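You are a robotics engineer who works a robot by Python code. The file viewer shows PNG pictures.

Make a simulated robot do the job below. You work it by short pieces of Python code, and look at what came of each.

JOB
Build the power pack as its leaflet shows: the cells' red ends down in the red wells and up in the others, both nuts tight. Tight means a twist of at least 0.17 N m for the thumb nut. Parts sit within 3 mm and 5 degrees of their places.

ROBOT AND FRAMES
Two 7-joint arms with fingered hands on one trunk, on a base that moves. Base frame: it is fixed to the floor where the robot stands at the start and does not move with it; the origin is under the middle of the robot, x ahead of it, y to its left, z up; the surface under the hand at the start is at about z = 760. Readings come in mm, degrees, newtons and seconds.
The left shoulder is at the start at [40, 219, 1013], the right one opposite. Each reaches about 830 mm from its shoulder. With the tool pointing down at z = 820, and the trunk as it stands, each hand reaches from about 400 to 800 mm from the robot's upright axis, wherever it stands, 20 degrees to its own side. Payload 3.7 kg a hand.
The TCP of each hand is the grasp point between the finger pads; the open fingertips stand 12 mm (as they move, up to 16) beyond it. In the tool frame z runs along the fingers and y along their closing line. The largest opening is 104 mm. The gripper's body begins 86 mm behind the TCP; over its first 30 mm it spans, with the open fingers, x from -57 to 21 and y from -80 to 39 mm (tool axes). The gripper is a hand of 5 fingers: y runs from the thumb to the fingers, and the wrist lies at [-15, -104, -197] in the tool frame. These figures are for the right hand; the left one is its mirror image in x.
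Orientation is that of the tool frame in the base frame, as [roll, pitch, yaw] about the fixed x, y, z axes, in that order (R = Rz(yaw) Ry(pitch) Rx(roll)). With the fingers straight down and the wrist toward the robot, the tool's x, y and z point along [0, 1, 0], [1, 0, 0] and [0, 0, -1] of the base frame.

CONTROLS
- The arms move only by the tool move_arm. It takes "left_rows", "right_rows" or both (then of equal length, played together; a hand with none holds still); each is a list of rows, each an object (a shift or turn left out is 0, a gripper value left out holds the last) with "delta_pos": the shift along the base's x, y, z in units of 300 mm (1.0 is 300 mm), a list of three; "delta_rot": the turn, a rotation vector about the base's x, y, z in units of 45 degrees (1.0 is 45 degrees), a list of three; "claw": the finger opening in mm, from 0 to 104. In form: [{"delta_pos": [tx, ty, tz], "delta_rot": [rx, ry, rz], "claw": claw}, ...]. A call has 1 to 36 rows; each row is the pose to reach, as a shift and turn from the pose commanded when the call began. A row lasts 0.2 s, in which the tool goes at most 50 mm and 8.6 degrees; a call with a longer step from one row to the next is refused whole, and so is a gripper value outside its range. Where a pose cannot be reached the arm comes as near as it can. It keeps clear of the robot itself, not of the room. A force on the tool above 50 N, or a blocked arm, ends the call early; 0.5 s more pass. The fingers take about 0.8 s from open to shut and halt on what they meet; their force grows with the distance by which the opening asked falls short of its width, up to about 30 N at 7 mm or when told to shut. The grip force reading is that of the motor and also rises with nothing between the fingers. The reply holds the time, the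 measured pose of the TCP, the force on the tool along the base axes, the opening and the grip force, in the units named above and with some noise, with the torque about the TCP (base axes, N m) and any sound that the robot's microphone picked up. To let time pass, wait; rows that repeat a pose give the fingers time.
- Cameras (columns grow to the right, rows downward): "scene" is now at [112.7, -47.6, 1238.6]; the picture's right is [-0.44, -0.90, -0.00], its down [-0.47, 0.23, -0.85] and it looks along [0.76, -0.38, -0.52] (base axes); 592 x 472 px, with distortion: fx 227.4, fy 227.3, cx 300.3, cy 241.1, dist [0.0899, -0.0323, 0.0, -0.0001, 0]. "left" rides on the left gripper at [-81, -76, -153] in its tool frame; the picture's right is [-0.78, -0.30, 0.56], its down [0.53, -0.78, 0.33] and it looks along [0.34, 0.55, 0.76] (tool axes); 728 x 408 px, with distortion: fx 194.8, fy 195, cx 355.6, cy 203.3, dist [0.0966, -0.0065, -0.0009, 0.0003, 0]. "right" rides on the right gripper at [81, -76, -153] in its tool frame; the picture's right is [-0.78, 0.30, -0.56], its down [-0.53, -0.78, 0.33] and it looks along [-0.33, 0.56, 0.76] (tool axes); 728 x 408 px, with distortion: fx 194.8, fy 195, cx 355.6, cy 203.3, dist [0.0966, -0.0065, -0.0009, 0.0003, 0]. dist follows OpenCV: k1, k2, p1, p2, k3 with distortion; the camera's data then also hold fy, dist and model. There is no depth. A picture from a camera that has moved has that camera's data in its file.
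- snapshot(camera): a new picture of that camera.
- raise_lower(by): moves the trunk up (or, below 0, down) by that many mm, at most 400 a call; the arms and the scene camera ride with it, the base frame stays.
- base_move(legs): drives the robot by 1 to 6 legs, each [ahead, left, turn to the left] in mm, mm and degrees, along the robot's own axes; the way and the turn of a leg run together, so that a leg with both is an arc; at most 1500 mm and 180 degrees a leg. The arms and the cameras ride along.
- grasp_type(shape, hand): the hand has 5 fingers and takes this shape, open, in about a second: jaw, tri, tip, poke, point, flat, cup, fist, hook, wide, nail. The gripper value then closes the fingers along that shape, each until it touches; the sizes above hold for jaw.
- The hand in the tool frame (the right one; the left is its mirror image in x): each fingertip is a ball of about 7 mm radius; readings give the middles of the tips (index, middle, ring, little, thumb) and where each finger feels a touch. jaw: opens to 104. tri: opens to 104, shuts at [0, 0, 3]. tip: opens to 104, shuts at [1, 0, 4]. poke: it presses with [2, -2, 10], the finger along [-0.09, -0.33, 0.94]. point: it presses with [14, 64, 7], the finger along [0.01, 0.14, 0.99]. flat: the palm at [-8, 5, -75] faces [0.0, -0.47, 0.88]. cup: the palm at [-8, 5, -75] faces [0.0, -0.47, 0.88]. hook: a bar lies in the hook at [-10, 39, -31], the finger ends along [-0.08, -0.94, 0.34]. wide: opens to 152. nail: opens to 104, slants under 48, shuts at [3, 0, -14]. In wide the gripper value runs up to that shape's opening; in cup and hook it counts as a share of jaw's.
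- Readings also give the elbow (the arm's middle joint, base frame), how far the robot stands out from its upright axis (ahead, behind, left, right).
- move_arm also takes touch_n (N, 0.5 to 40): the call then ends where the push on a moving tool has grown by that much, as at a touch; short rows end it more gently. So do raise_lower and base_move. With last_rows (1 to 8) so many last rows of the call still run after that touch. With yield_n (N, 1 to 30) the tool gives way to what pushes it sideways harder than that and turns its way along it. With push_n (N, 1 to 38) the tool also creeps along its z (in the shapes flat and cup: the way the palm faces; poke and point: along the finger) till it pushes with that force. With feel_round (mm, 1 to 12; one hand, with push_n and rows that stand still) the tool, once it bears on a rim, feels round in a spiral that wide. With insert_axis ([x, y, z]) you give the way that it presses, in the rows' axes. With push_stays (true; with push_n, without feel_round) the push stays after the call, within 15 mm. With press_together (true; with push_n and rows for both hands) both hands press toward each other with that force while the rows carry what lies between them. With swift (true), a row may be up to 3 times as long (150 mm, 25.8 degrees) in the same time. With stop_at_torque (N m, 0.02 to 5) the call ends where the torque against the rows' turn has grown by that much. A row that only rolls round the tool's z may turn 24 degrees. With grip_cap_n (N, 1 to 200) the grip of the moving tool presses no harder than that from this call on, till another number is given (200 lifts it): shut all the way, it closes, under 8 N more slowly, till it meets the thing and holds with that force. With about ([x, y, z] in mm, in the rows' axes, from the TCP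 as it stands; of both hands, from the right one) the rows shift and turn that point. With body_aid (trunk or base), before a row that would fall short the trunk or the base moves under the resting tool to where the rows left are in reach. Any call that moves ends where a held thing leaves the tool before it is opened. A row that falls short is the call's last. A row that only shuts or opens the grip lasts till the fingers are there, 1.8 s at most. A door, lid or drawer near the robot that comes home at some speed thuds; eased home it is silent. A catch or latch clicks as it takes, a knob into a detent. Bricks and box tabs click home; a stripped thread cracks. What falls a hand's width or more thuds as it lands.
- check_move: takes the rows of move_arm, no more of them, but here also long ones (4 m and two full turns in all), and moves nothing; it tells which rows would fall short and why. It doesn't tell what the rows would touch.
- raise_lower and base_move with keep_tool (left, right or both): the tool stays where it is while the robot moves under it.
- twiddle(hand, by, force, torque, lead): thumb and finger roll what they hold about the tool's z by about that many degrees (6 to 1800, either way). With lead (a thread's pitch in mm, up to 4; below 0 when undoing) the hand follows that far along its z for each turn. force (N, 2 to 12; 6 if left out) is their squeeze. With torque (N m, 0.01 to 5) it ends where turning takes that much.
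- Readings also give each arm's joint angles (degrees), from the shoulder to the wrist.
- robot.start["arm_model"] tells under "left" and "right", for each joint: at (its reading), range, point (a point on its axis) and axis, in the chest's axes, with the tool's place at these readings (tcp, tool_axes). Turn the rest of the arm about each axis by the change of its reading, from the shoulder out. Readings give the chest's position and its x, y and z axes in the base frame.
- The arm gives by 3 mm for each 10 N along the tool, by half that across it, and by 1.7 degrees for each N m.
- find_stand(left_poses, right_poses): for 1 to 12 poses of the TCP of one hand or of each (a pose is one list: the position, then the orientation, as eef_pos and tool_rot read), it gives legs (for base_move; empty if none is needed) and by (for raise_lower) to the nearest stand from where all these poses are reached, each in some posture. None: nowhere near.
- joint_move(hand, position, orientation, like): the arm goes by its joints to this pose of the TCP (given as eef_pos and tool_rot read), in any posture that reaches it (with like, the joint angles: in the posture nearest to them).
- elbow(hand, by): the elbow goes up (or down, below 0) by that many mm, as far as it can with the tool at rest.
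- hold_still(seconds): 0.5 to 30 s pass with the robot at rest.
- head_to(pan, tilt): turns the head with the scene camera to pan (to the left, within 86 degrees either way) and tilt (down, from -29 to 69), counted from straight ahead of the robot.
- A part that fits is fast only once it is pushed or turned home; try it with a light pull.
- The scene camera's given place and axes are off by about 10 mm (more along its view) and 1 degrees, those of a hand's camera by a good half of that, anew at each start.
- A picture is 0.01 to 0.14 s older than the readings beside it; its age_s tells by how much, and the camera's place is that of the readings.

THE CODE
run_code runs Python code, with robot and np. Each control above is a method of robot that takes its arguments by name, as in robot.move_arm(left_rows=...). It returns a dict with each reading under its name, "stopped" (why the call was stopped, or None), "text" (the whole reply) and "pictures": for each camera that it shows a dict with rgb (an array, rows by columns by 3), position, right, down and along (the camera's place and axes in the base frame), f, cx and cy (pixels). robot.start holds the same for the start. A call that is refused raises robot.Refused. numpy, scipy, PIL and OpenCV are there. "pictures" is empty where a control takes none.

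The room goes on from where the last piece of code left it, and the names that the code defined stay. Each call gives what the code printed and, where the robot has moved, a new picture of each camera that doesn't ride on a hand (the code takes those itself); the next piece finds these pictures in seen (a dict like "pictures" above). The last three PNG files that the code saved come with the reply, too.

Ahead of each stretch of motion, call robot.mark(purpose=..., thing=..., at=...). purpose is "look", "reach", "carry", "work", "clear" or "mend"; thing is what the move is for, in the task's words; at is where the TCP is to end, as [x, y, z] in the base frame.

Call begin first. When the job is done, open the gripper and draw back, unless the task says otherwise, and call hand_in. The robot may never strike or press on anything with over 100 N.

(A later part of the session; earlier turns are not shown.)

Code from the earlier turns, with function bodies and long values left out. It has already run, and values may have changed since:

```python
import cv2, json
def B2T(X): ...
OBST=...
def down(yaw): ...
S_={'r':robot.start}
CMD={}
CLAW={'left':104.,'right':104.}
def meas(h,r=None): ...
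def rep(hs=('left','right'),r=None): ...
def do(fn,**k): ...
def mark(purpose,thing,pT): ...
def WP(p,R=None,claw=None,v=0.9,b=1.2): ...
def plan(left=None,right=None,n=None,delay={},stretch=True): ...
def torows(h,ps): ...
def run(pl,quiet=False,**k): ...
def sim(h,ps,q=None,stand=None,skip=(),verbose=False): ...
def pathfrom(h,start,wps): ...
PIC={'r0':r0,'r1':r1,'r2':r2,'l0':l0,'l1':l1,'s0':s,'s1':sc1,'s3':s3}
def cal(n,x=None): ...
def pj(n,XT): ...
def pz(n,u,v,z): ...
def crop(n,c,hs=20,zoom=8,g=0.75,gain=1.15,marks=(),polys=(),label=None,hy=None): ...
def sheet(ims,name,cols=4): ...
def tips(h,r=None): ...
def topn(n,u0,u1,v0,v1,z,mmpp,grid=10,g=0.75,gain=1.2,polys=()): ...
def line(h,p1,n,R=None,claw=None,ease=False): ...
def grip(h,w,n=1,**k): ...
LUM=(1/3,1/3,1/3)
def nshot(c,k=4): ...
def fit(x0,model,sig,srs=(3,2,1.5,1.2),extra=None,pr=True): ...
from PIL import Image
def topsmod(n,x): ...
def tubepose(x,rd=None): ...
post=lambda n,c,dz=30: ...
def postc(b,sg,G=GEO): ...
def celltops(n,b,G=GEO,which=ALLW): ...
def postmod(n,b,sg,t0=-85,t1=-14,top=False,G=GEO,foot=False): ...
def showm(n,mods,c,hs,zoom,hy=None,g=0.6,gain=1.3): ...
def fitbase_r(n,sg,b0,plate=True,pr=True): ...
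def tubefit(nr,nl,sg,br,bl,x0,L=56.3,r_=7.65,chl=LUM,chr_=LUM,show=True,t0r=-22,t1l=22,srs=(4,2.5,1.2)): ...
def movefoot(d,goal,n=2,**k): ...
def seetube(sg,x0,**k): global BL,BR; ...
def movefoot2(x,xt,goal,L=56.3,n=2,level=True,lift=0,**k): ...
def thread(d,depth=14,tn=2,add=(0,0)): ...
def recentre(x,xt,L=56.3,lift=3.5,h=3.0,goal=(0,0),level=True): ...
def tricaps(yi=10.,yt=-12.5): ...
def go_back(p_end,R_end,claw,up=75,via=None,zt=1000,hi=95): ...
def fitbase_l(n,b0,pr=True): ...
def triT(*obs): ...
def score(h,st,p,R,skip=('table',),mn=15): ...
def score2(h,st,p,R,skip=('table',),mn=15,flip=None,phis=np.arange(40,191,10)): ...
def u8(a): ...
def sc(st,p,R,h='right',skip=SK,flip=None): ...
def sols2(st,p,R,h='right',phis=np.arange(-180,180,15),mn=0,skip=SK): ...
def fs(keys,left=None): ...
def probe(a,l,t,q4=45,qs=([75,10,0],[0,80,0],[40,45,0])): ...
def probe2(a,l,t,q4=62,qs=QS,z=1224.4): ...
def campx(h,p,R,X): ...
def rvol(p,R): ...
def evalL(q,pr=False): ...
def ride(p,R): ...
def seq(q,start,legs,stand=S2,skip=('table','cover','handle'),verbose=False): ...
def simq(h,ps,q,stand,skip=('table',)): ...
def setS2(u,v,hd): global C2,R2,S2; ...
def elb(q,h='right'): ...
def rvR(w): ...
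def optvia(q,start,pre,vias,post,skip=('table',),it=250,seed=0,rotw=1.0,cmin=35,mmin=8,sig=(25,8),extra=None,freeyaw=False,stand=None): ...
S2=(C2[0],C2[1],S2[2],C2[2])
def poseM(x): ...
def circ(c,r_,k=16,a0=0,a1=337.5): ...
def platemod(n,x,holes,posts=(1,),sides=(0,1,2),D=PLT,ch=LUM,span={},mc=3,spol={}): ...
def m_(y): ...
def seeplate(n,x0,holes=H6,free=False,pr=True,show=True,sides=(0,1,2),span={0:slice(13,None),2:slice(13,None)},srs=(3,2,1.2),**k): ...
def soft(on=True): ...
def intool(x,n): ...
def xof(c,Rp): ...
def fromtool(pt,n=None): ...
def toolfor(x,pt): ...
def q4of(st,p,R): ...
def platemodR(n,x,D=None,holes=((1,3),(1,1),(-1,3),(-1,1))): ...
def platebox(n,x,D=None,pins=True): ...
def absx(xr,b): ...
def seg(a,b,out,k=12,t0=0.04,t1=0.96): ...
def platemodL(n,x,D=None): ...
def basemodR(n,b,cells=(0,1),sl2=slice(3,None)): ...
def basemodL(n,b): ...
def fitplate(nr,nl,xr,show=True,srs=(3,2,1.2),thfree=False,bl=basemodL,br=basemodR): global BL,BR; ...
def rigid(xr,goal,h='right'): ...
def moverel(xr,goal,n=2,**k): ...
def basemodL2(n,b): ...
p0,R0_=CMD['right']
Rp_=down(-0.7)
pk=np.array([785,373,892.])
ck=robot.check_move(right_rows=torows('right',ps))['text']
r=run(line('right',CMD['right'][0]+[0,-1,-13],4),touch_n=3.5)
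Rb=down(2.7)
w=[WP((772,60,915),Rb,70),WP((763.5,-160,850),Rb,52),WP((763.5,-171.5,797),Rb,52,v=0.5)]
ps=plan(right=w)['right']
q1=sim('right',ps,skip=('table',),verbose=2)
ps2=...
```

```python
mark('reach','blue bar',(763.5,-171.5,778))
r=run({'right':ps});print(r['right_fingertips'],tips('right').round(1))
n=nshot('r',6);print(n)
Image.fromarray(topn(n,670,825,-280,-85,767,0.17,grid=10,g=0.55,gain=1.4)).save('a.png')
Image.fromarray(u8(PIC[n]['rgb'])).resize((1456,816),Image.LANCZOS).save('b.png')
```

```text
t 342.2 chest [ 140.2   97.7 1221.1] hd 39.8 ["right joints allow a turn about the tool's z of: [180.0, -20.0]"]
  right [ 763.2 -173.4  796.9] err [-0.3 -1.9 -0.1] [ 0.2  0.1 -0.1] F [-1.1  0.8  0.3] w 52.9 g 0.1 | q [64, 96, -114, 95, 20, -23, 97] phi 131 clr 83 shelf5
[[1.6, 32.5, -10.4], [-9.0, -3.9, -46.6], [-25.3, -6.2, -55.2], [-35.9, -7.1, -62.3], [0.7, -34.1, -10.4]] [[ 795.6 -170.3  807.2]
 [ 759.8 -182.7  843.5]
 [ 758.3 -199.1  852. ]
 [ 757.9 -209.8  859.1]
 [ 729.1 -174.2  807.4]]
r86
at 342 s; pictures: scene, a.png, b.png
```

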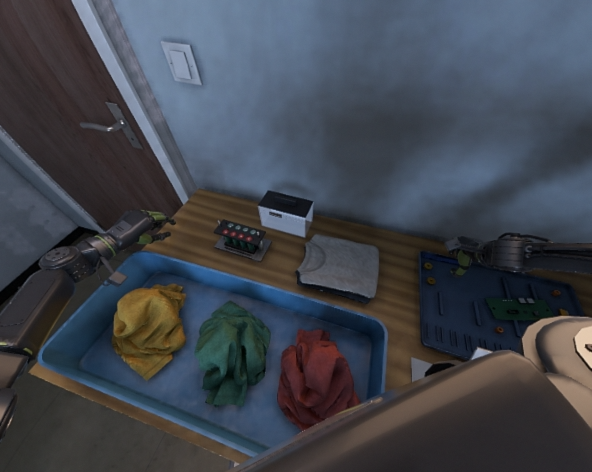

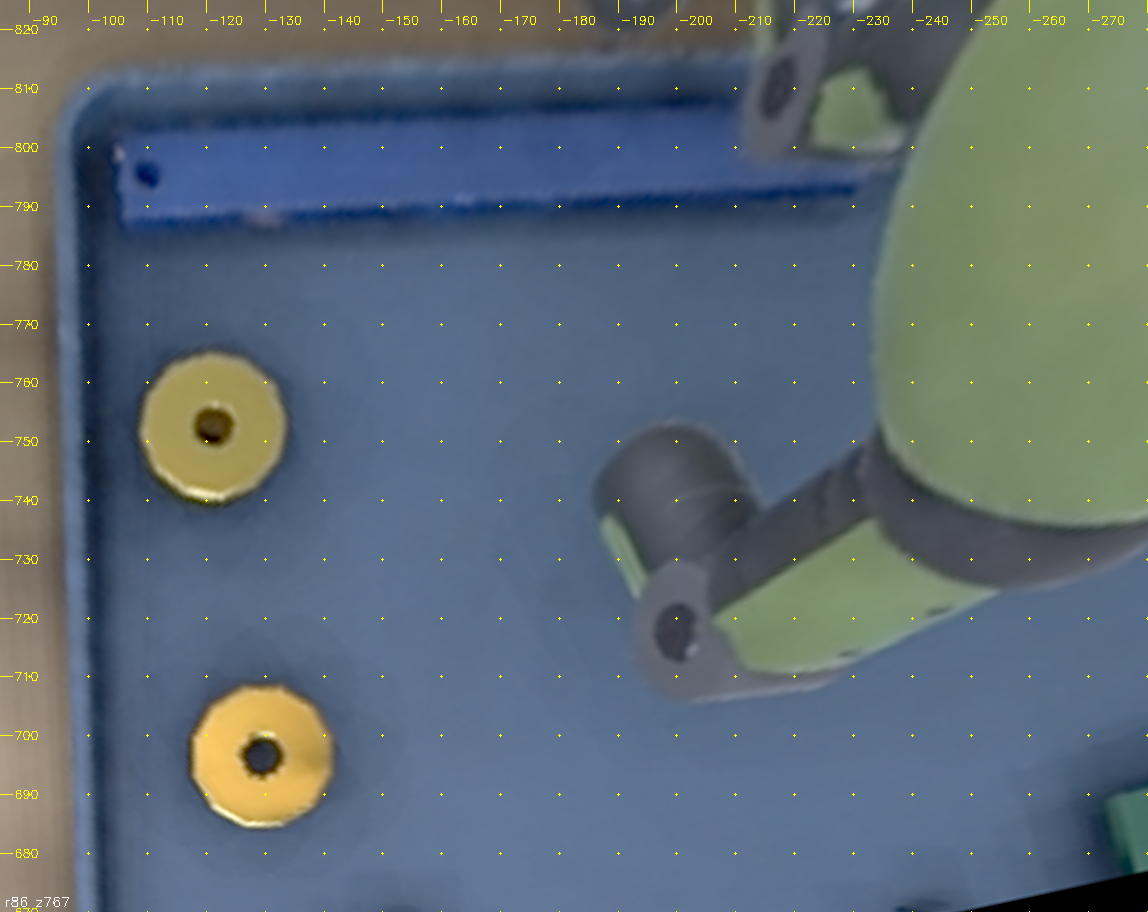

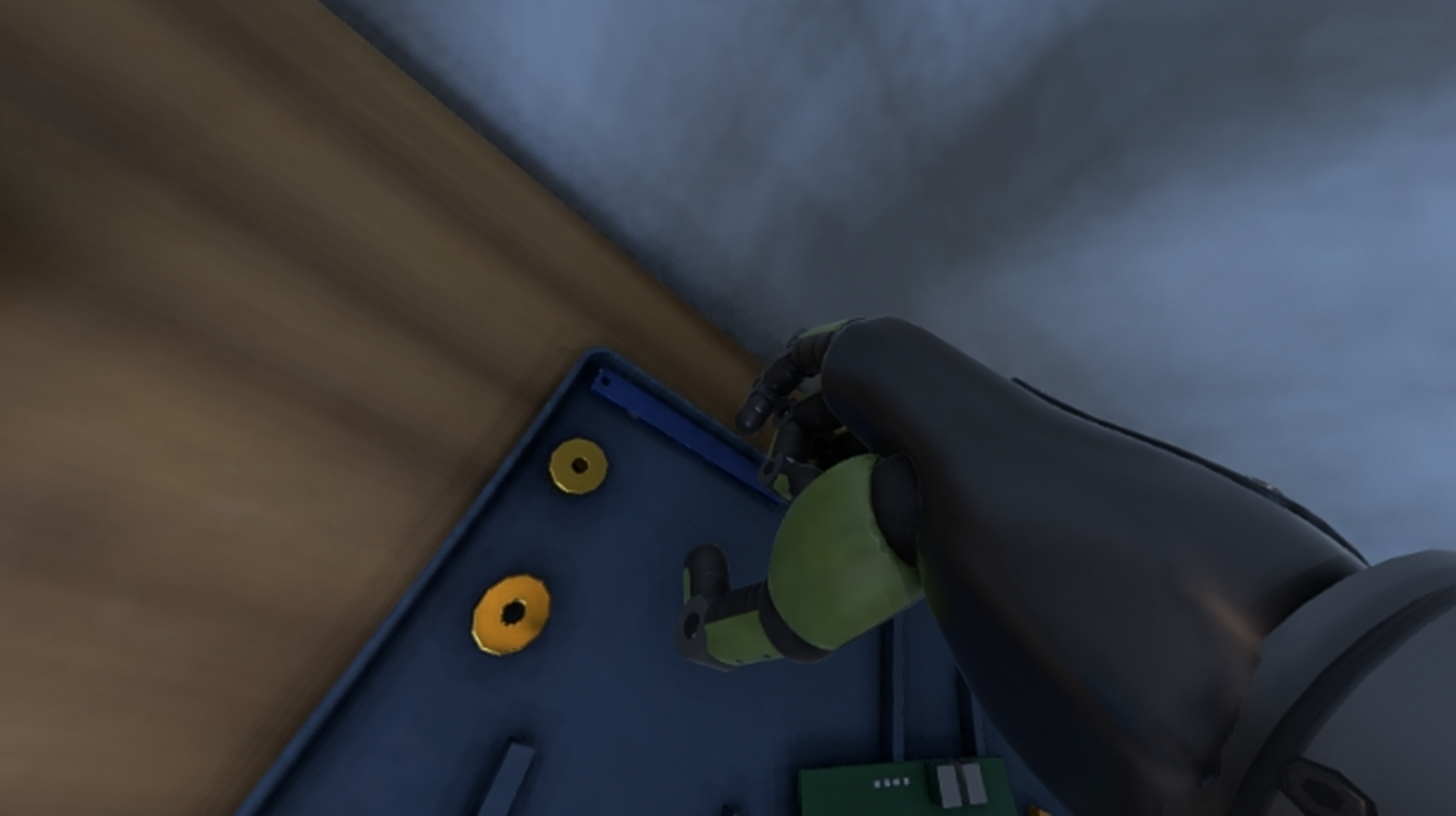

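```python
def toolpx(n,X,h='right'):
    p,R=meas(h,PIC[n]['read']);return pj(n,p+np.atleast_2d(X)@R.T)
def onx(n,px,py,x0,h='right'):
    p,R=meas(h,PIC[n]['read']);c=B2T(cal(n)['position']);X=pz(n,px,py,p[2]);a=R.T@(c-p);d=R.T@(X-c);return (a+d*(x0-a[0])/d[0]).round(1)
ft=np.array(S_['r']['right_fingertips'])
gr=[toolpx(n,np.c_[np.full(2,1.),[y,y],[-40,5]]) for y in (-60,-50,-40,-30,30,40,50,60)]+[toolpx(n,np.array([[1,a,z],[1,b,z]])) for z in (-40,-30,-20,-10,0) for a,b in ((-60,-30),(30,60))]
sheet([crop(n,(382,197),28,18,g=0.5,gain=1.4,marks=toolpx(n,ft[[0]]),polys=gr),crop(n,(355,303),36,14,g=0.5,gain=1.4,marks=toolpx(n,ft[[4]]),polys=gr)],'a.png',2)
print(onx(n,346.3,311,10))
```

```text
[ 10.  -53.5 -28.7]
at 342 s; pictures: none, as the robot has not moved
```

```python
i1=crop(n,(382,197),28,14,g=0.5,gain=1.4,marks=toolpx(n,ft[[0]]),polys=gr);i2=crop(n,(355,303),36,11,g=0.5,gain=1.4,marks=toolpx(n,ft[[4]]),polys=gr)
sheet([i1,i2],'b.png',2);print(i1.shape,i2.shape)
```

```text
(784, 784, 3) (792, 792, 3)
at 342 s; pictures: b.png
```

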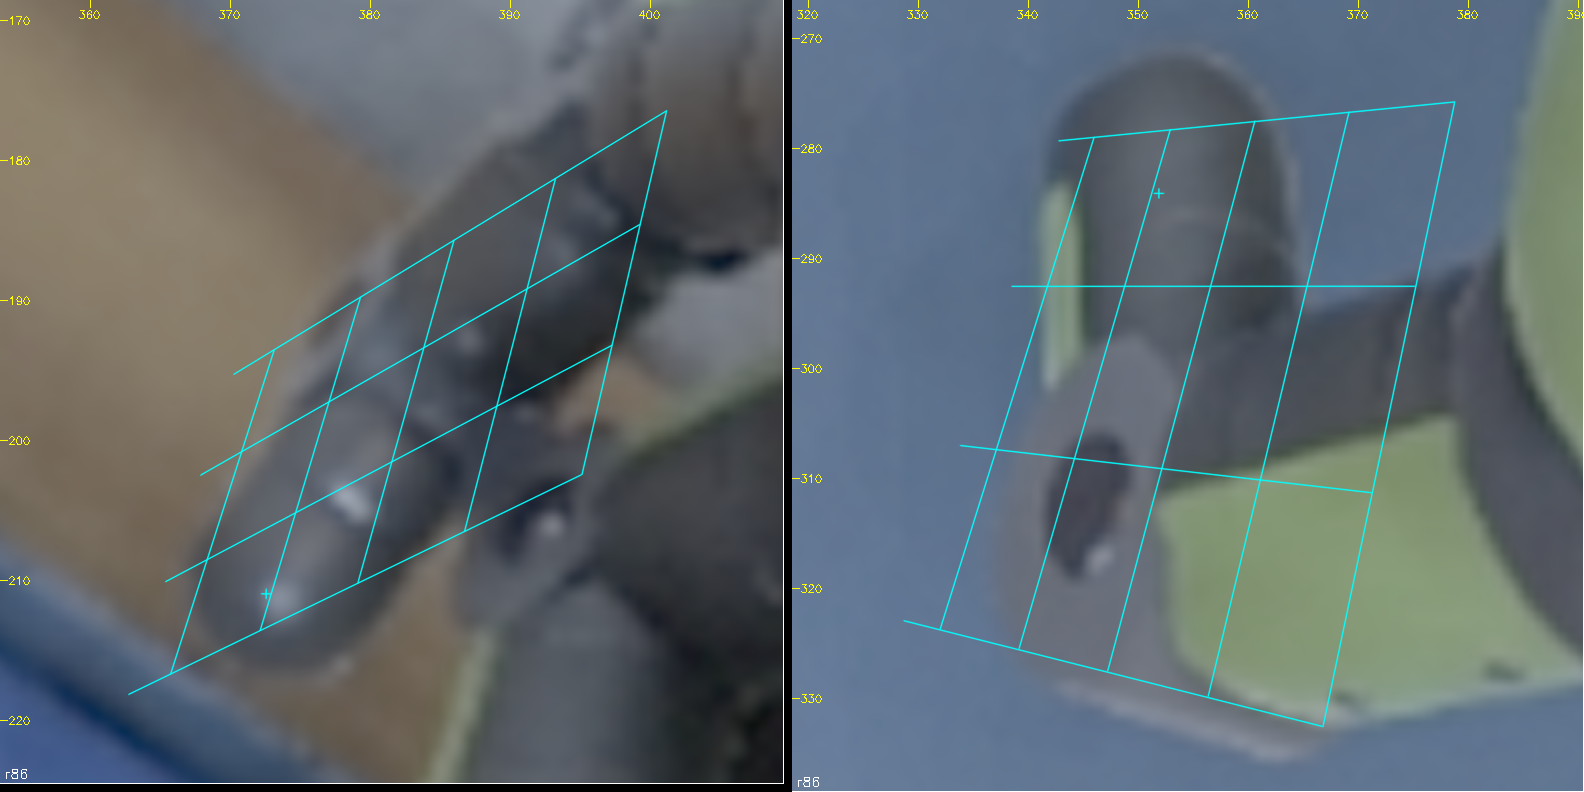

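```python
e=(CMD['right'][0]-meas('right')[0])*0.6
r=run(plan(right=[WP(np.array([747.5,-173.5,788])+e,Rb,84,v=0.3)],n=3));print(r['right_fingertips'],tips('right').round(1))
n=nshot('r',6)
Image.fromarray(topn(n,740,825,-230,-95,767,0.12,grid=10,g=0.55,gain=1.4)).save('a.png')
```

```text
t 343.3 chest [ 140.2   97.7 1221.1] hd 39.8 ["right joints allow a turn about the tool's z of: [160.0, -360.0]"]
  right [ 748.7 -174.9  787.3] err [ 1.  -2.5 -0.8] [ 0.2  0.1 -0.1] F [-0.3  0.1  0.3] w 83.2 g 0.1 | q [64, 96, -117, 97, 13, -24, 104] phi 134 clr 80 table15
[[-0.1, 49.4, 4.2], [-9.0, -3.9, -46.6], [-25.3, -6.2, -55.2], [-35.9, -7.1, -62.3], [0.9, -49.8, 2.9]] [[ 798.  -172.7  783. ]
 [ 745.3 -184.2  833.9]
 [ 743.8 -200.6  842.4]
 [ 743.4 -211.3  849.5]
 [ 698.9 -176.2  784.5]]
at 343 s; pictures: scene, a.png
```

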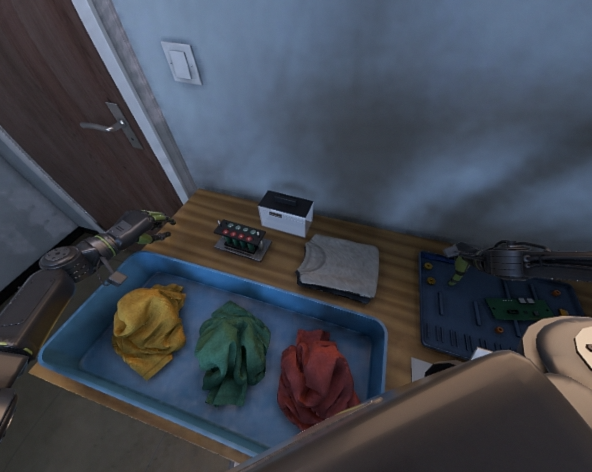

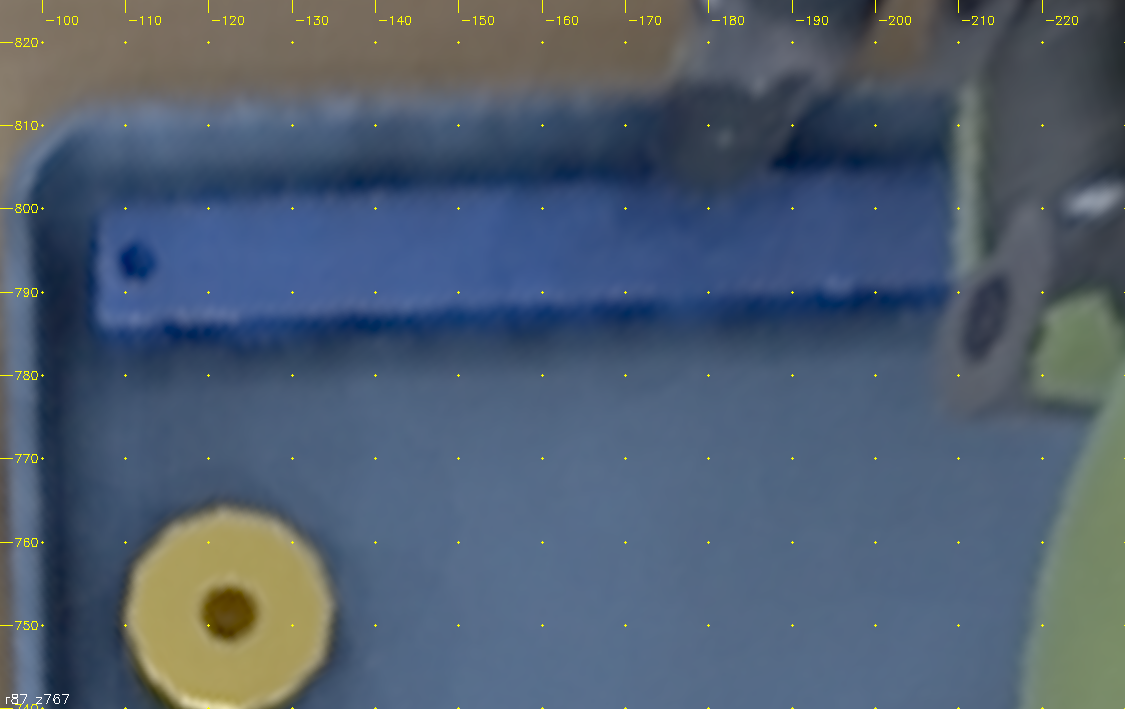

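```python
mark('work','blue bar',(712,-207,778))
p0=CMD['right'][0].copy()
r=run({'right':[(p0+[-3.5,1.5,-3],Rb,None),(p0+[-4,1.5,-7],Rb,None),(p0+[-4,1.5,-10],Rb,None),(p0+[-4,1.5,-12.5],Rb,None)]},touch_n=2.5)
print(tips('right').round(1),r.get('right_touch'))
```

```text
STOPPED: stopped in row 4 (right hand): the force on the tool changed by as much as was asked; the commanded pose now lies on the row's line, as far along as the tool got
t 344.7 chest [ 140.2   97.7 1221.1] hd 39.8 ['right_touch: [[0.4, 50.0, 10.3], -, -, -, -]', "right joints allow a turn about the tool's z of: [160.0, -360.0]", "stopped in row 4 (right hand): the force on the tool changed by as much as was asked; the commanded pose now lies on the row's line, as far along as the tool got"]
  right [ 744.2 -172.8  779.7] err [0. 0. 0.] [0. 0. 0.] F [ 0.8 -0.5 -0.6] w 83.1 g 0.0 | q [64, 95, -118, 97, 9, -24, 109] phi 135 clr 71 table15
[[ 793.6 -170.6  775.5]
 [ 740.7 -182.1  826.3]
 [ 739.2 -198.5  834.8]
 [ 738.7 -209.2  841.9]
 [ 694.4 -174.1  776.8]] [[0.4, 50.0, 10.3], None, None, None, None]
at 345 s; pictures: scene
```

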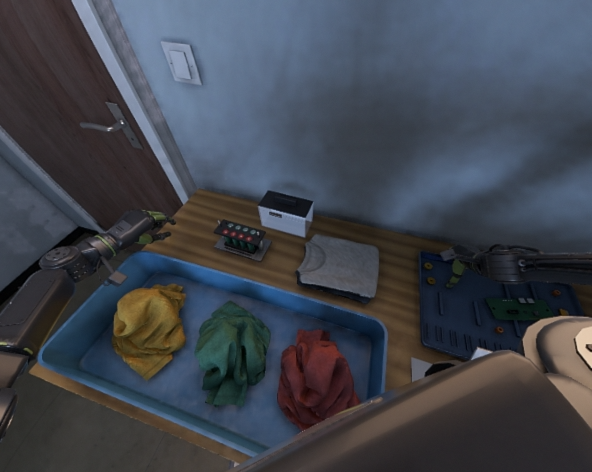

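```python
p0=CMD['right'][0].copy()
r=run(line('right',p0+[-31,-32,-0.5],7,ease=True),push_n=2.5)
print(tips('right').round(1),r.get('right_touch'))
n=nshot('r',6)
Image.fromarray(topn(n,700,825,-260,-95,768.5,0.14,grid=10,g=0.55,gain=1.4)).save('a.png')
```

```text
t 346.6 chest [ 139.7   98.  1221.1] hd 39.8 ['right_touch: [[2.9, 53.3, 9.5], -, -, -, -]', "right joints allow a turn about the tool's z of: [150.0, -30.0]"]
  right [ 713.6 -203.8  779.8] err [0. 0. 0.] [0. 0. 0.] F [0.6 0.5 2.2] w 82.5 g 0.1 | q [65, 100, -124, 99, -4, -22, 120] phi 140 clr 70 table15
[[ 762.9 -201.6  775.7]
 [ 710.  -213.1  826.4]
 [ 708.5 -229.5  834.9]
 [ 708.  -240.2  842. ]
 [ 663.8 -205.1  776.8]] [[2.9, 53.3, 9.5], None, None, None, None]
at 347 s; pictures: scene, a.png
```

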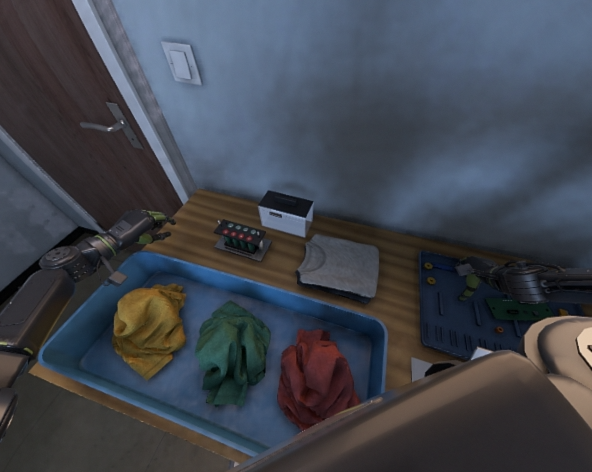

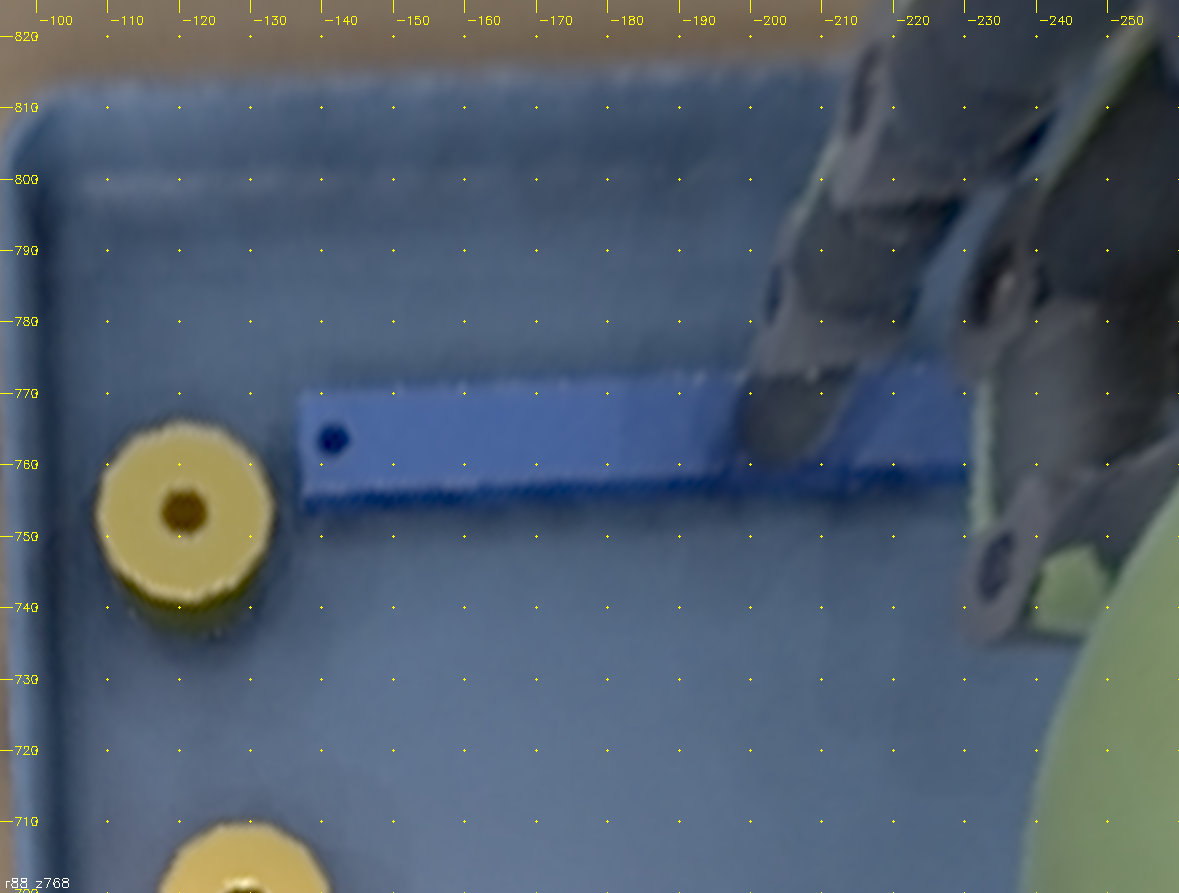

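```python
mark('reach','blue bar',(766,-200,760))
p0=CMD['right'][0].copy();Rb=down(2.5)
r=run(plan(right=[WP(p0+[1,0,6],Rb,80,v=0.3,b=0.1),WP((752,-201,784),Rb,48,v=0.6),WP((766,-200.3,768),Rb,25,v=0.4)],n=6));print(r['right_fingertips'],tips('right').round(1))
n=nshot('r',6)
Image.fromarray(topn(n,720,810,-260,-120,768.5,0.12,grid=10,g=0.55,gain=1.4)).save('a.png')
sheet([crop(n,(345,235),70,8,hy=60,g=0.5,gain=1.4,marks=toolpx(n,np.array(r['right_fingertips'])[[0,4]]))],'b.png',1)
```

```text
t 348.3 chest [ 140.4   97.7 1221.1] hd 39.8 ["right joints allow a turn about the tool's z of: [150.0, -10.0]"]
  right [ 766.9 -199.7  767.3] err [ 0.9  0.6 -0.7] [-0.2  0.1  0.2] F [ 0.1 -0.   0.1] w 29.4 g 0.5 | q [61, 92, -118, 87, 6, -17, 114] phi 139 clr 57 table15
[[2.8, 19.4, -13.5], [-9.0, -3.9, -46.6], [-24.5, -6.1, -55.9], [-35.9, -7.1, -62.3], [2.0, -23.9, -14.6]] [[ 786.2 -196.   780.8]
 [ 763.5 -208.7  813.9]
 [ 762.1 -224.3  823.3]
 [ 761.6 -235.7  829.7]
 [ 743.  -198.8  781.9]]
at 348 s; pictures: scene, a.png, b.png
```

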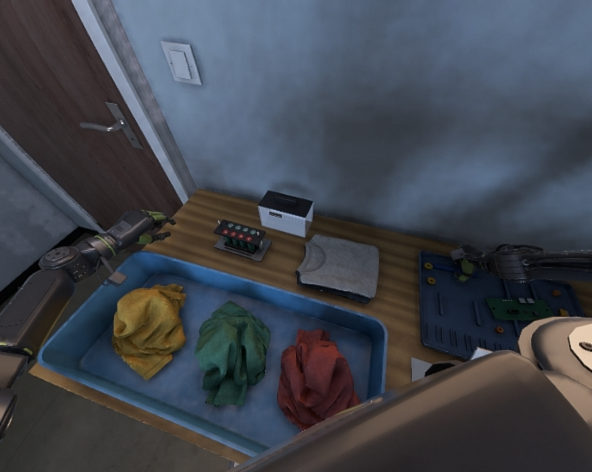

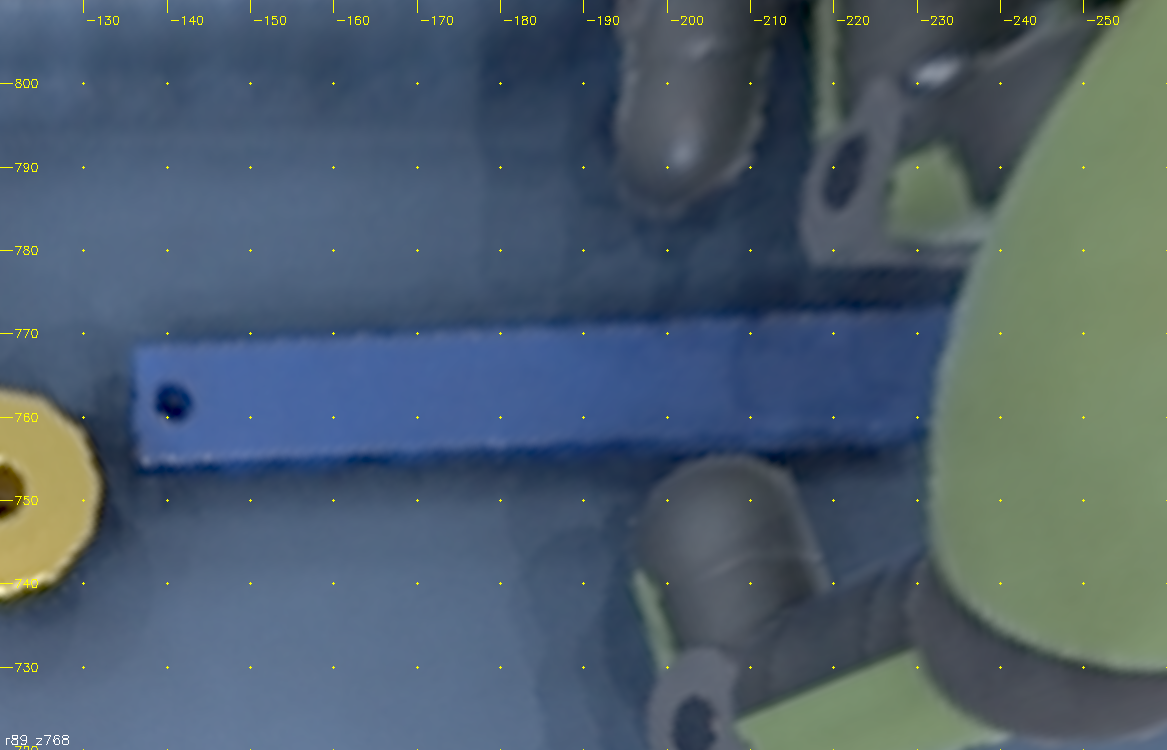

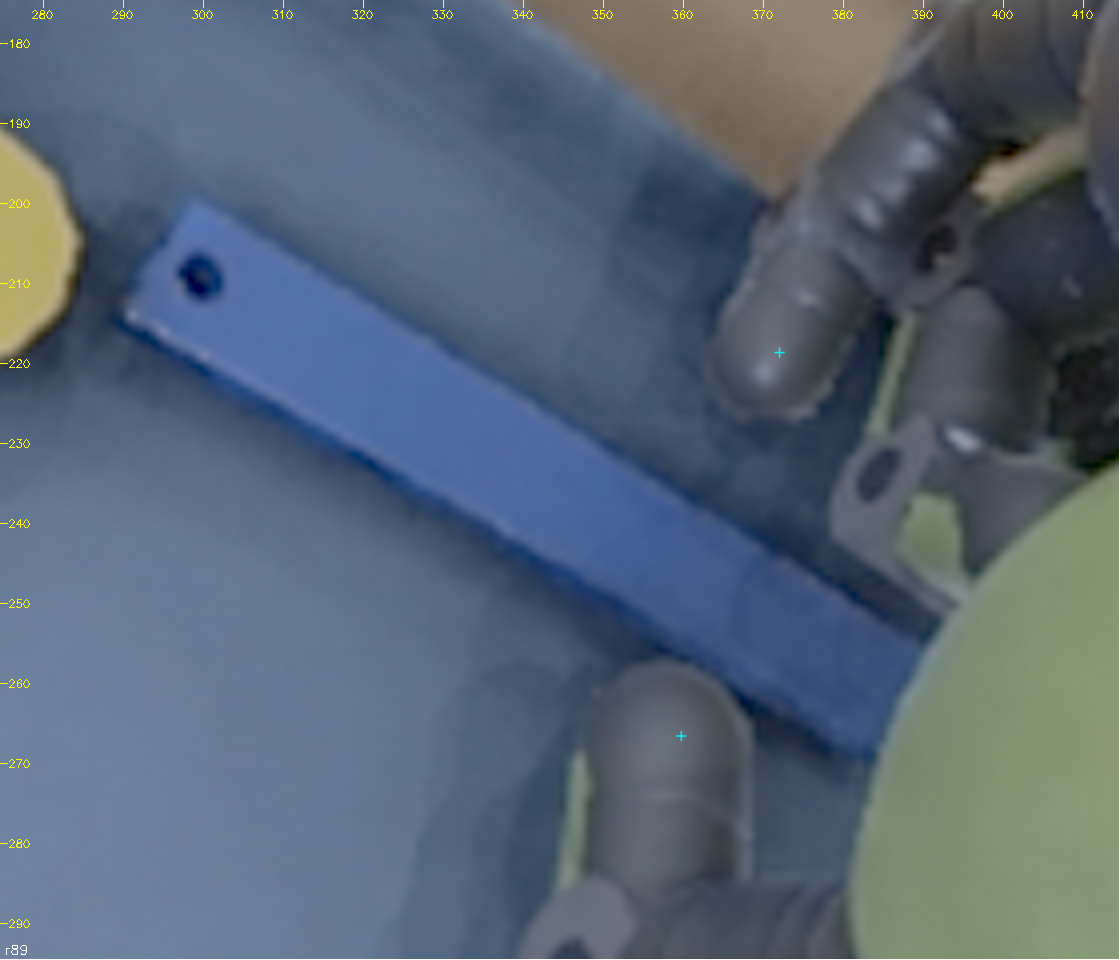

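```python
p0=CMD['right'][0].copy();Rb=down(2.8)
r=run({'right':[(p0+[0,-2.3,-2.5],Rb,None),(p0+[0,-2.6,-6],Rb,None),(p0+[0,-2.6,-7],Rb,None),(p0+[0,-2.6,-7],Rb,None)]},push_n=3);print(r['right_fingertips'],r.get('right_touch'))
r=grip('right',0,grip_cap_n=5,push_n=3);print(r['right_fingertips'],r.get('right_touch'),tips('right').round(1))
n=nshot('r',6)
sheet([crop(n,(345,235),70,8,hy=60,g=0.5,gain=1.4,marks=toolpx(n,np.array(r['right_fingertips'])[[0,4]]))],'a.png',1)
```

```text
t 349.3 chest [ 139.6   98.  1221.1] hd 39.8 ['right_touch: [[0.3, 42.8, -19.3], -, -, -, -]', "right joints allow a turn about the tool's z of: [150.0, 0.0]"]
  right [ 766.  -202.9  758.8] err [0. 0. 0.] [0. 0. 0.] F [-1.9 -0.6  3.6] w 24.8 g 0.0 | q [61, 90, -120, 86, 0, -17, 121] phi 142 clr 49 table15
[[1.7, 19.7, -14.1], [-9.0, -3.9, -46.6], [-24.5, -6.1, -55.9], [-35.9, -7.3, -60.8], [1.1, -20.9, -14.9]] [[0.3, 42.8, -19.3], None, None, None, None]
t 351.0 chest [ 138.5   97.7 1220.9] hd 39.8 ['right_touch: [[0.7, 5.9, -9.3], -, -, -, [0.9, -8.6, -9.8]]', "right joints allow a turn about the tool's z of: [150.0, 0.0]"]
  right [ 767.  -203.8  758.3] err [0. 0. 0.] [0. 0. 0.] F [-0.6 -1.1  3.9] w 9.6 g 4.7 | q [61, 90, -120, 85, 0, -16, 121] phi 142 clr 49 table15
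[[3.8, 11.2, -13.5], [-9.1, -3.6, -53.0], [-24.1, -6.6, -61.5], [-35.3, -7.8, -67.5], [3.5, -14.1, -15.0]] [[0.7, 5.9, -9.3], None, None, None, [0.9, -8.6, -9.8]] [[ 778.  -199.4  771.8]
 [ 763.9 -212.7  811.4]
 [ 761.6 -227.8  819.9]
 [ 760.9 -239.   826. ]
 [ 752.8 -200.8  773.3]]
at 351 s; pictures: scene, a.png
```

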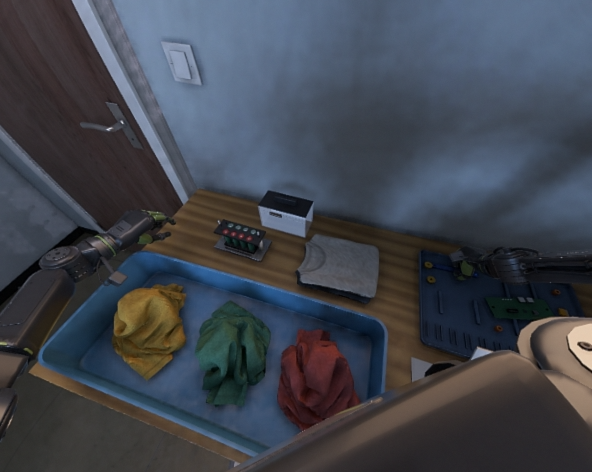

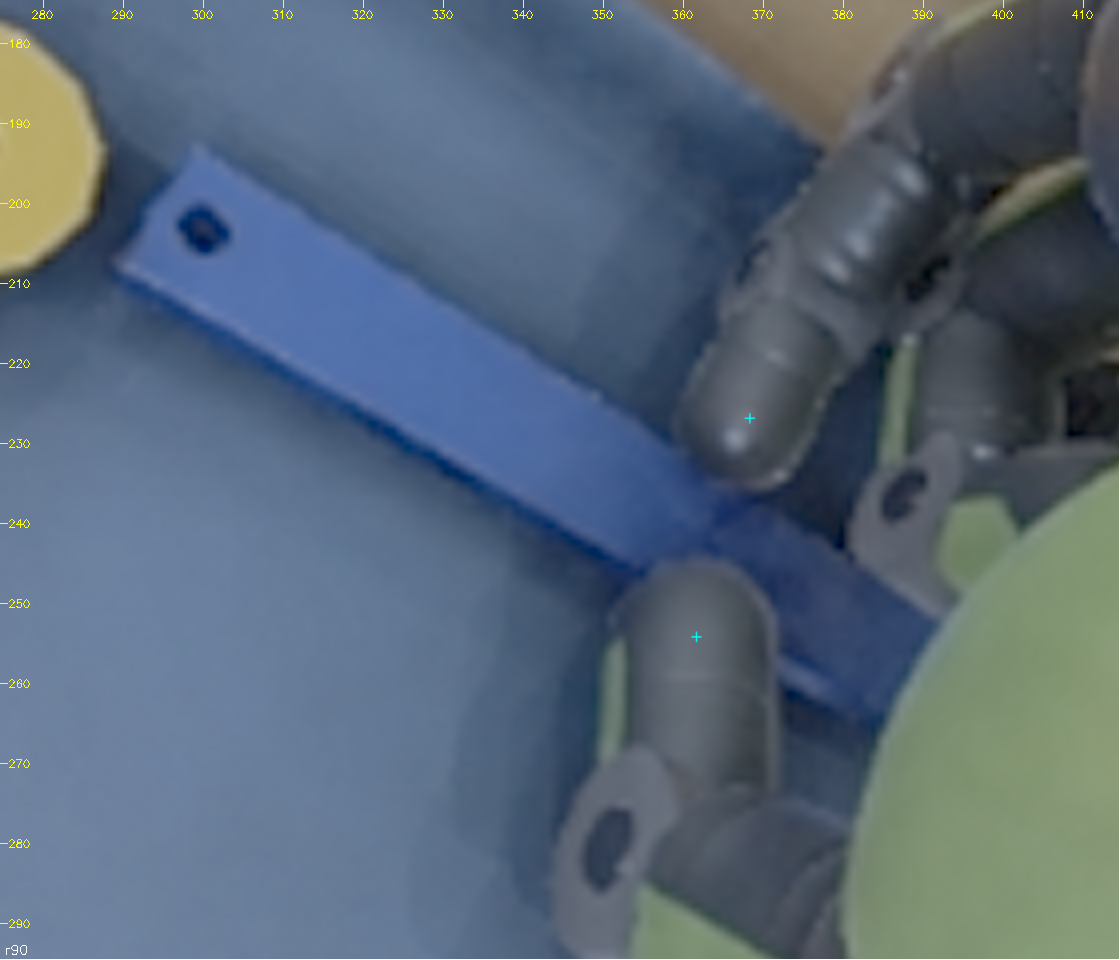

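```python
mark('carry','blue bar',(651,482,830))
p0=CMD['right'][0].copy();Rb=CMD['right'][1]
r=run({'right':[(p0+[0,0,z],Rb,None) for z in (4,11,19)]});print(r['right_fingertips'],r.get('right_touch'))
n=nshot('r',6)
sheet([crop(n,(345,235),70,8,hy=60,g=0.5,gain=1.4,marks=toolpx(n,np.array(r['right_fingertips'])[[0,4]]))],'a.png',1)
```

```text
t 352.2 chest [ 140.2   96.8 1221.1] hd 39.8 ['right_touch: [[-0.3, 5.3, -7.8], -, -, -, [-1.4, -9.2, -6.6]]', "right joints allow a turn about the tool's z of: [160.0, -10.0]"]
  right [ 766.9 -202.6  776.5] err [-0.1  1.2 -0.8] [0.1 0.  0. ] F [ 0.3  0.7 -0.9] w 8.2 g 5.2 | q [61, 94, -116, 89, 10, -17, 109] phi 138 clr 67 table15
[[4.1, 9.8, -13.1], [-9.6, -3.0, -57.3], [-25.0, -5.3, -64.2], [-37.2, -6.6, -68.5], [3.5, -14.1, -15.0]] [[-0.3, 5.3, -7.8], None, None, None, [-1.4, -9.2, -6.6]]
at 352 s; pictures: scene, a.png
```

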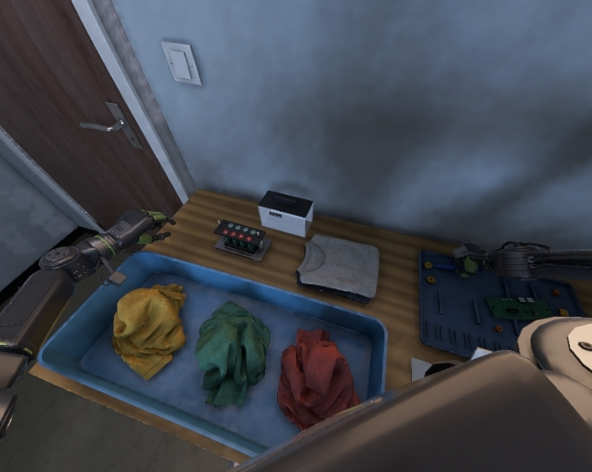

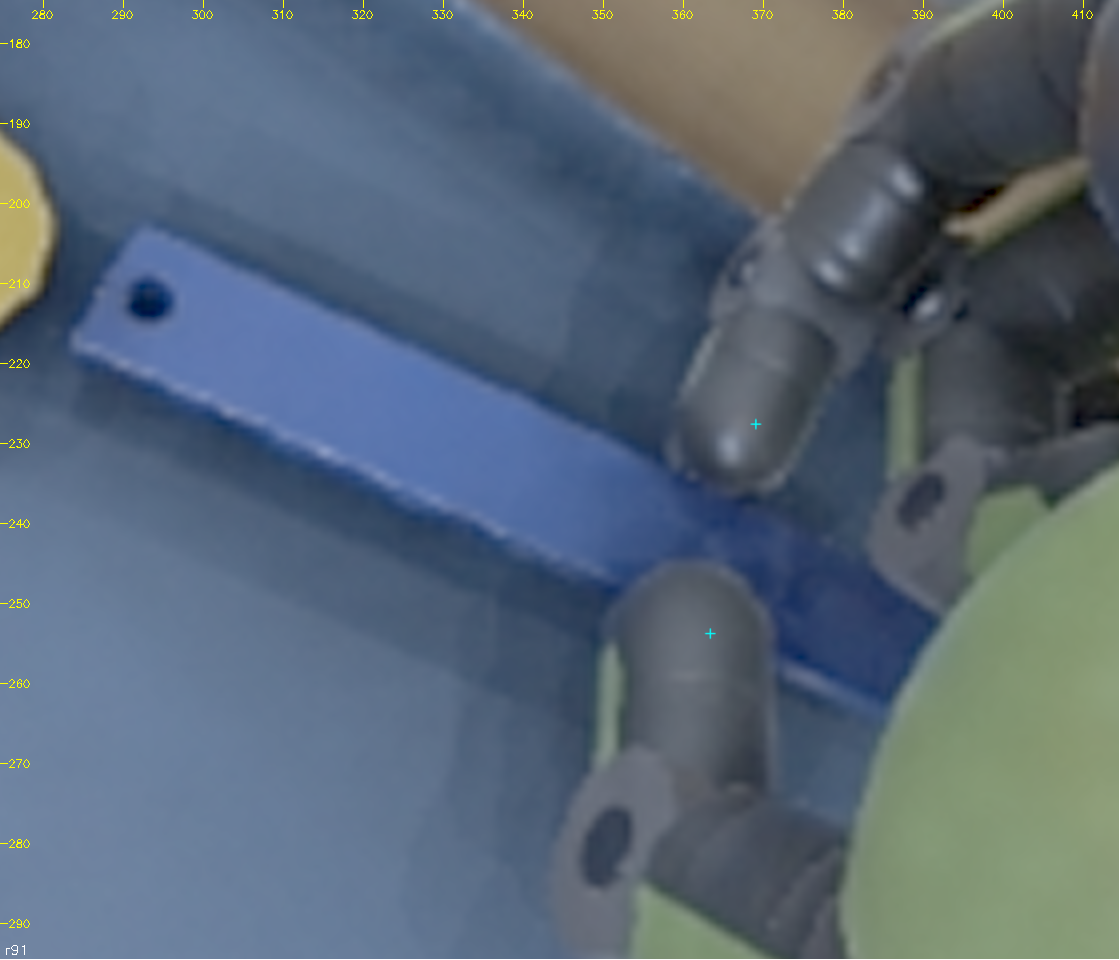

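```python
BAR=dict(hw=7.1,hl=63.3,hv=58.5,hr=2.2,th=3.0)
BLUE=(-1,0,1)
def barmodR(n,x,ch=BLUE,D=None,rng=((63,10),(-9,-28)),mc=5,near=True):
    D=D or BAR;c,R=poseM(x);T=lambda X:c+X@R.T;o=[];hw=D['hw']
    def add(s,ch_,pol,mc_): o.append((n,T(s[0]),T(s[1]),ch_,pol,mc_))
    cam=R.T@(B2T(cal(n)['position'])-c)
    for a,b in rng:
        add(seg([hw,a,0],[hw,b,0],[1,0,0],14),ch,1,mc)
        if near: add(seg([-hw,a,0],[-hw,b,0],[-1,0,0],14),LUM,1,mc)
    add(seg([hw,D['hl'],0],[-hw,D['hl'],0],[0,1,0],7,.12,.88),LUM,1,mc)
    add(circ([0,D['hv'],0],D['hr'],10,0,324),LUM,-1,mc)
    return o
m_=lambda y:barmodR('r89',list(y[:2])+[768.5,y[2],0,0],D=dict(BAR,hw=y[3],hl=y[4],hr=y[5]))
y=fit([764.8,-199.2,2.9,7.1,63.3,2.2],m_,[2,2,2,.5,1,.5]);BAR.update(hw=y[3],hl=y[4],hr=y[5])
p,R=meas('right');g0=p+R@[2,-1.8,-8.7]
def barfit1(n,x0,g0,ch=BLUE,**k):
    def ex(x):
        c,Rq=poseM(x);d=Rq.T@(g0-c);return [d[0]/1.5,d[1]/3,d[2]/1.0]
    return fit(x0,lambda x:barmodR(n,x,ch,**k),[4,4,4,8,12,6],srs=(5,3,1.5,1.2),extra=ex)
best_=None
for yaw0,roll0 in ((2.8,-9),(8,-4),(11,0)):
    x=barfit1(n,list(g0)+[yaw0,roll0,0],g0)
sheet([showm('r89',m_(y),(345,235),70,7,hy=50),showm(n,barmodR(n,x),(345,235),70,7,hy=50)],'a.png',1)
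```

```text
fit [764.27, -199.21, 2.64, 7.03, 62.92, 2.3] sd [0.12, 0.17, 0.16, 0.08, 0.23, 0.13] n 64/73 med 0.09
fit [762.33, -197.45, 783.93, 3.35, -14.11, -5.58] sd [0.44, 0.43, 0.95, 0.73, 2.71, 2.8] n 61/73 med 0.18
fit [762.36, -197.49, 783.93, 3.41, -13.84, -5.35] sd [0.44, 0.42, 0.95, 0.73, 2.72, 2.79] n 61/73 med 0.18
fit [762.38, -197.55, 783.95, 3.51, -13.32, -4.92] sd [0.44, 0.39, 0.95, 0.75, 2.74, 2.78] n 61/73 med 0.18
at 352 s; pictures: a.png
```

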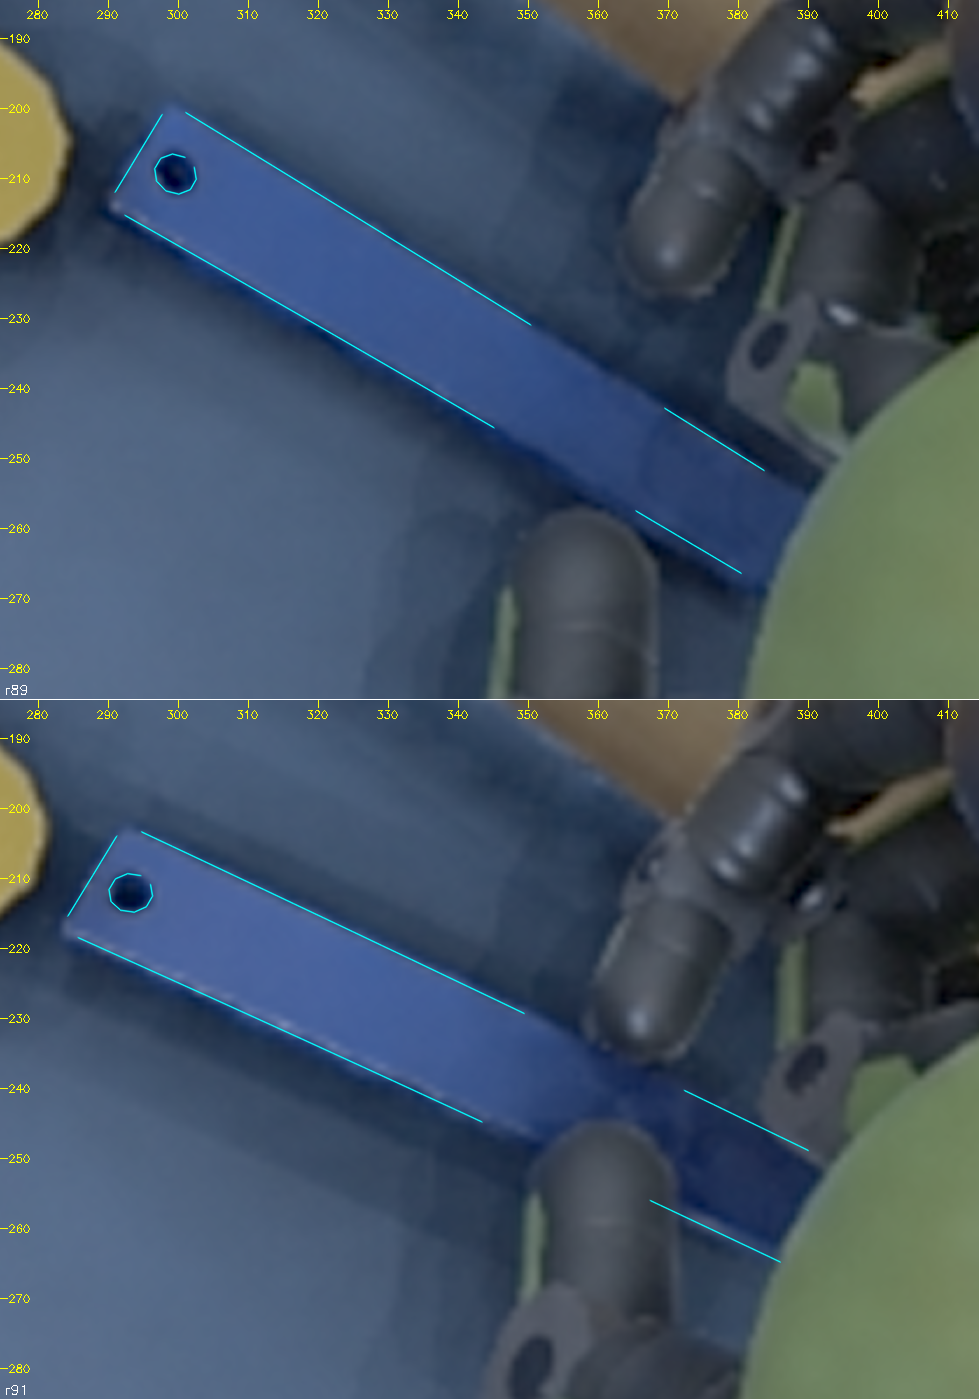

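```python
q0=np.array(S_['r']['right_joint angles'])
Image.fromarray(topn('r83',590,825,-480,-130,772,0.3,grid=10,g=0.55,gain=1.4)).save('a.png')
Image.fromarray(topn('r86',590,825,-480,-130,772,0.3,grid=10,g=0.55,gain=1.4)).save('b.png')
for tgt,yaw in (((766,-362),2),((766,-362),-10),((766,-308),2),((766,-308),-15)):
    print(tgt,yaw);Rq=down(yaw)
    seq(q0,CMD['right'],[('drag',[WP(tgt+(780,),Rq,v=0.4),WP(tgt+(766,),Rq,v=0.3)]),('up',[WP(tgt+(805,),Rq,v=0.5)]),('down',[WP(tgt+(780,),Rq,v=0.5)]),('base',[WP(tgt+(815,),Rq,v=0.5),WP((760,-150,860),down(0)),WP((680,200,930),down(0)),WP((652,440,900),down(-0.7)),WP((651,482,850),down(-0.7))])],S2,('table',))
```

```text
(766, -362) 2
drag     sim right 10 rows: clr 83 wall15 @7 lim 1@9 err 6.0 dq 48 end [58, 88, -139, 58, 70, 21, 63] phi 170
up       sim right 3 rows: clr 74 shelf5 @2 lim 3@0 err 0.0 dq 15 end [59, 98, -126, 65, 42, 14, 79] phi 155
down     sim right 3 rows: clr 79 shelf5 @0 lim 1@2 err 0.0 dq 9 end [64, 92, -139, 60, 60, 18, 67] phi 163
base     sim right 23 rows: clr 38 pack15 @22 lim 6@0 err 0.2 dq 16 end [69, -6, -86, 39, 34, -78, 94] phi 77
(766, -362) -10
drag     sim right 10 rows: clr 84 shelf5 @4 lim 1@9 err 6.1 dq 9 end [70, 92, -139, 66, -12, -4, 146] phi 157
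up       sim right 3 rows: clr 70 shelf5 @2 lim 1@0 err 4.2 dq 9 end [68, 100, -129, 70, -20, 0, 146] phi 147
down     sim right 3 rows: clr 76 shelf5 @0 lim 6@2 err 3.8 dq 7 end [68, 95, -135, 67, -11, -2, 142] phi 153
base     sim right 23 rows: clr 38 pack15 @22 lim 2@16 err 1.5 dq 22 end [61, -8, -60, 39, 9, -81, 85] phi 49
(766, -308) 2
drag     sim right 7 rows: clr 84 shelf5 @4 lim 8@6 err 5.6 dq 12 end [67, 93, -132, 72, -24, -4, 146] phi 151
up       sim right 3 rows: clr 69 shelf5 @2 lim 5@1 err 4.0 dq 10 end [71, 101, -127, 76, -36, 1, 151] phi 142
down     sim right 3 rows: clr 75 shelf5 @0 lim 8@2 err 3.4 dq 14 end [71, 96, -132, 74, -21, -2, 139] phi 147
base     sim right 22 rows: clr 32 leaf2 @13 lim 2@14 err 0.1 dq 32 end [60, -9, -57, 39, 6, -82, 84] phi 46
(766, -308) -15
drag     sim right 7 rows: clr 83 shelf5 @4 lim 12@6 err 0.1 dq 9 end [63, 93, -128, 76, 1, -13, 135] phi 151
up       sim right 3 rows: clr 64 shelf5 @2 lim 16@0 err 0.1 dq 13 end [55, 100, -113, 82, 23, -14, 109] phi 144
down     sim right 3 rows: clr 68 shelf5 @0 lim 17@2 err 0.0 dq 7 end [62, 96, -124, 78, 11, -13, 123] phi 147
base     sim right 22 rows: clr 38 pack15 @21 lim 11@21 err 0.1 dq 14 end [69, -6, -85, 39, 33, -78, 94] phi 76
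at 352 s; pictures: a.png, b.png
```

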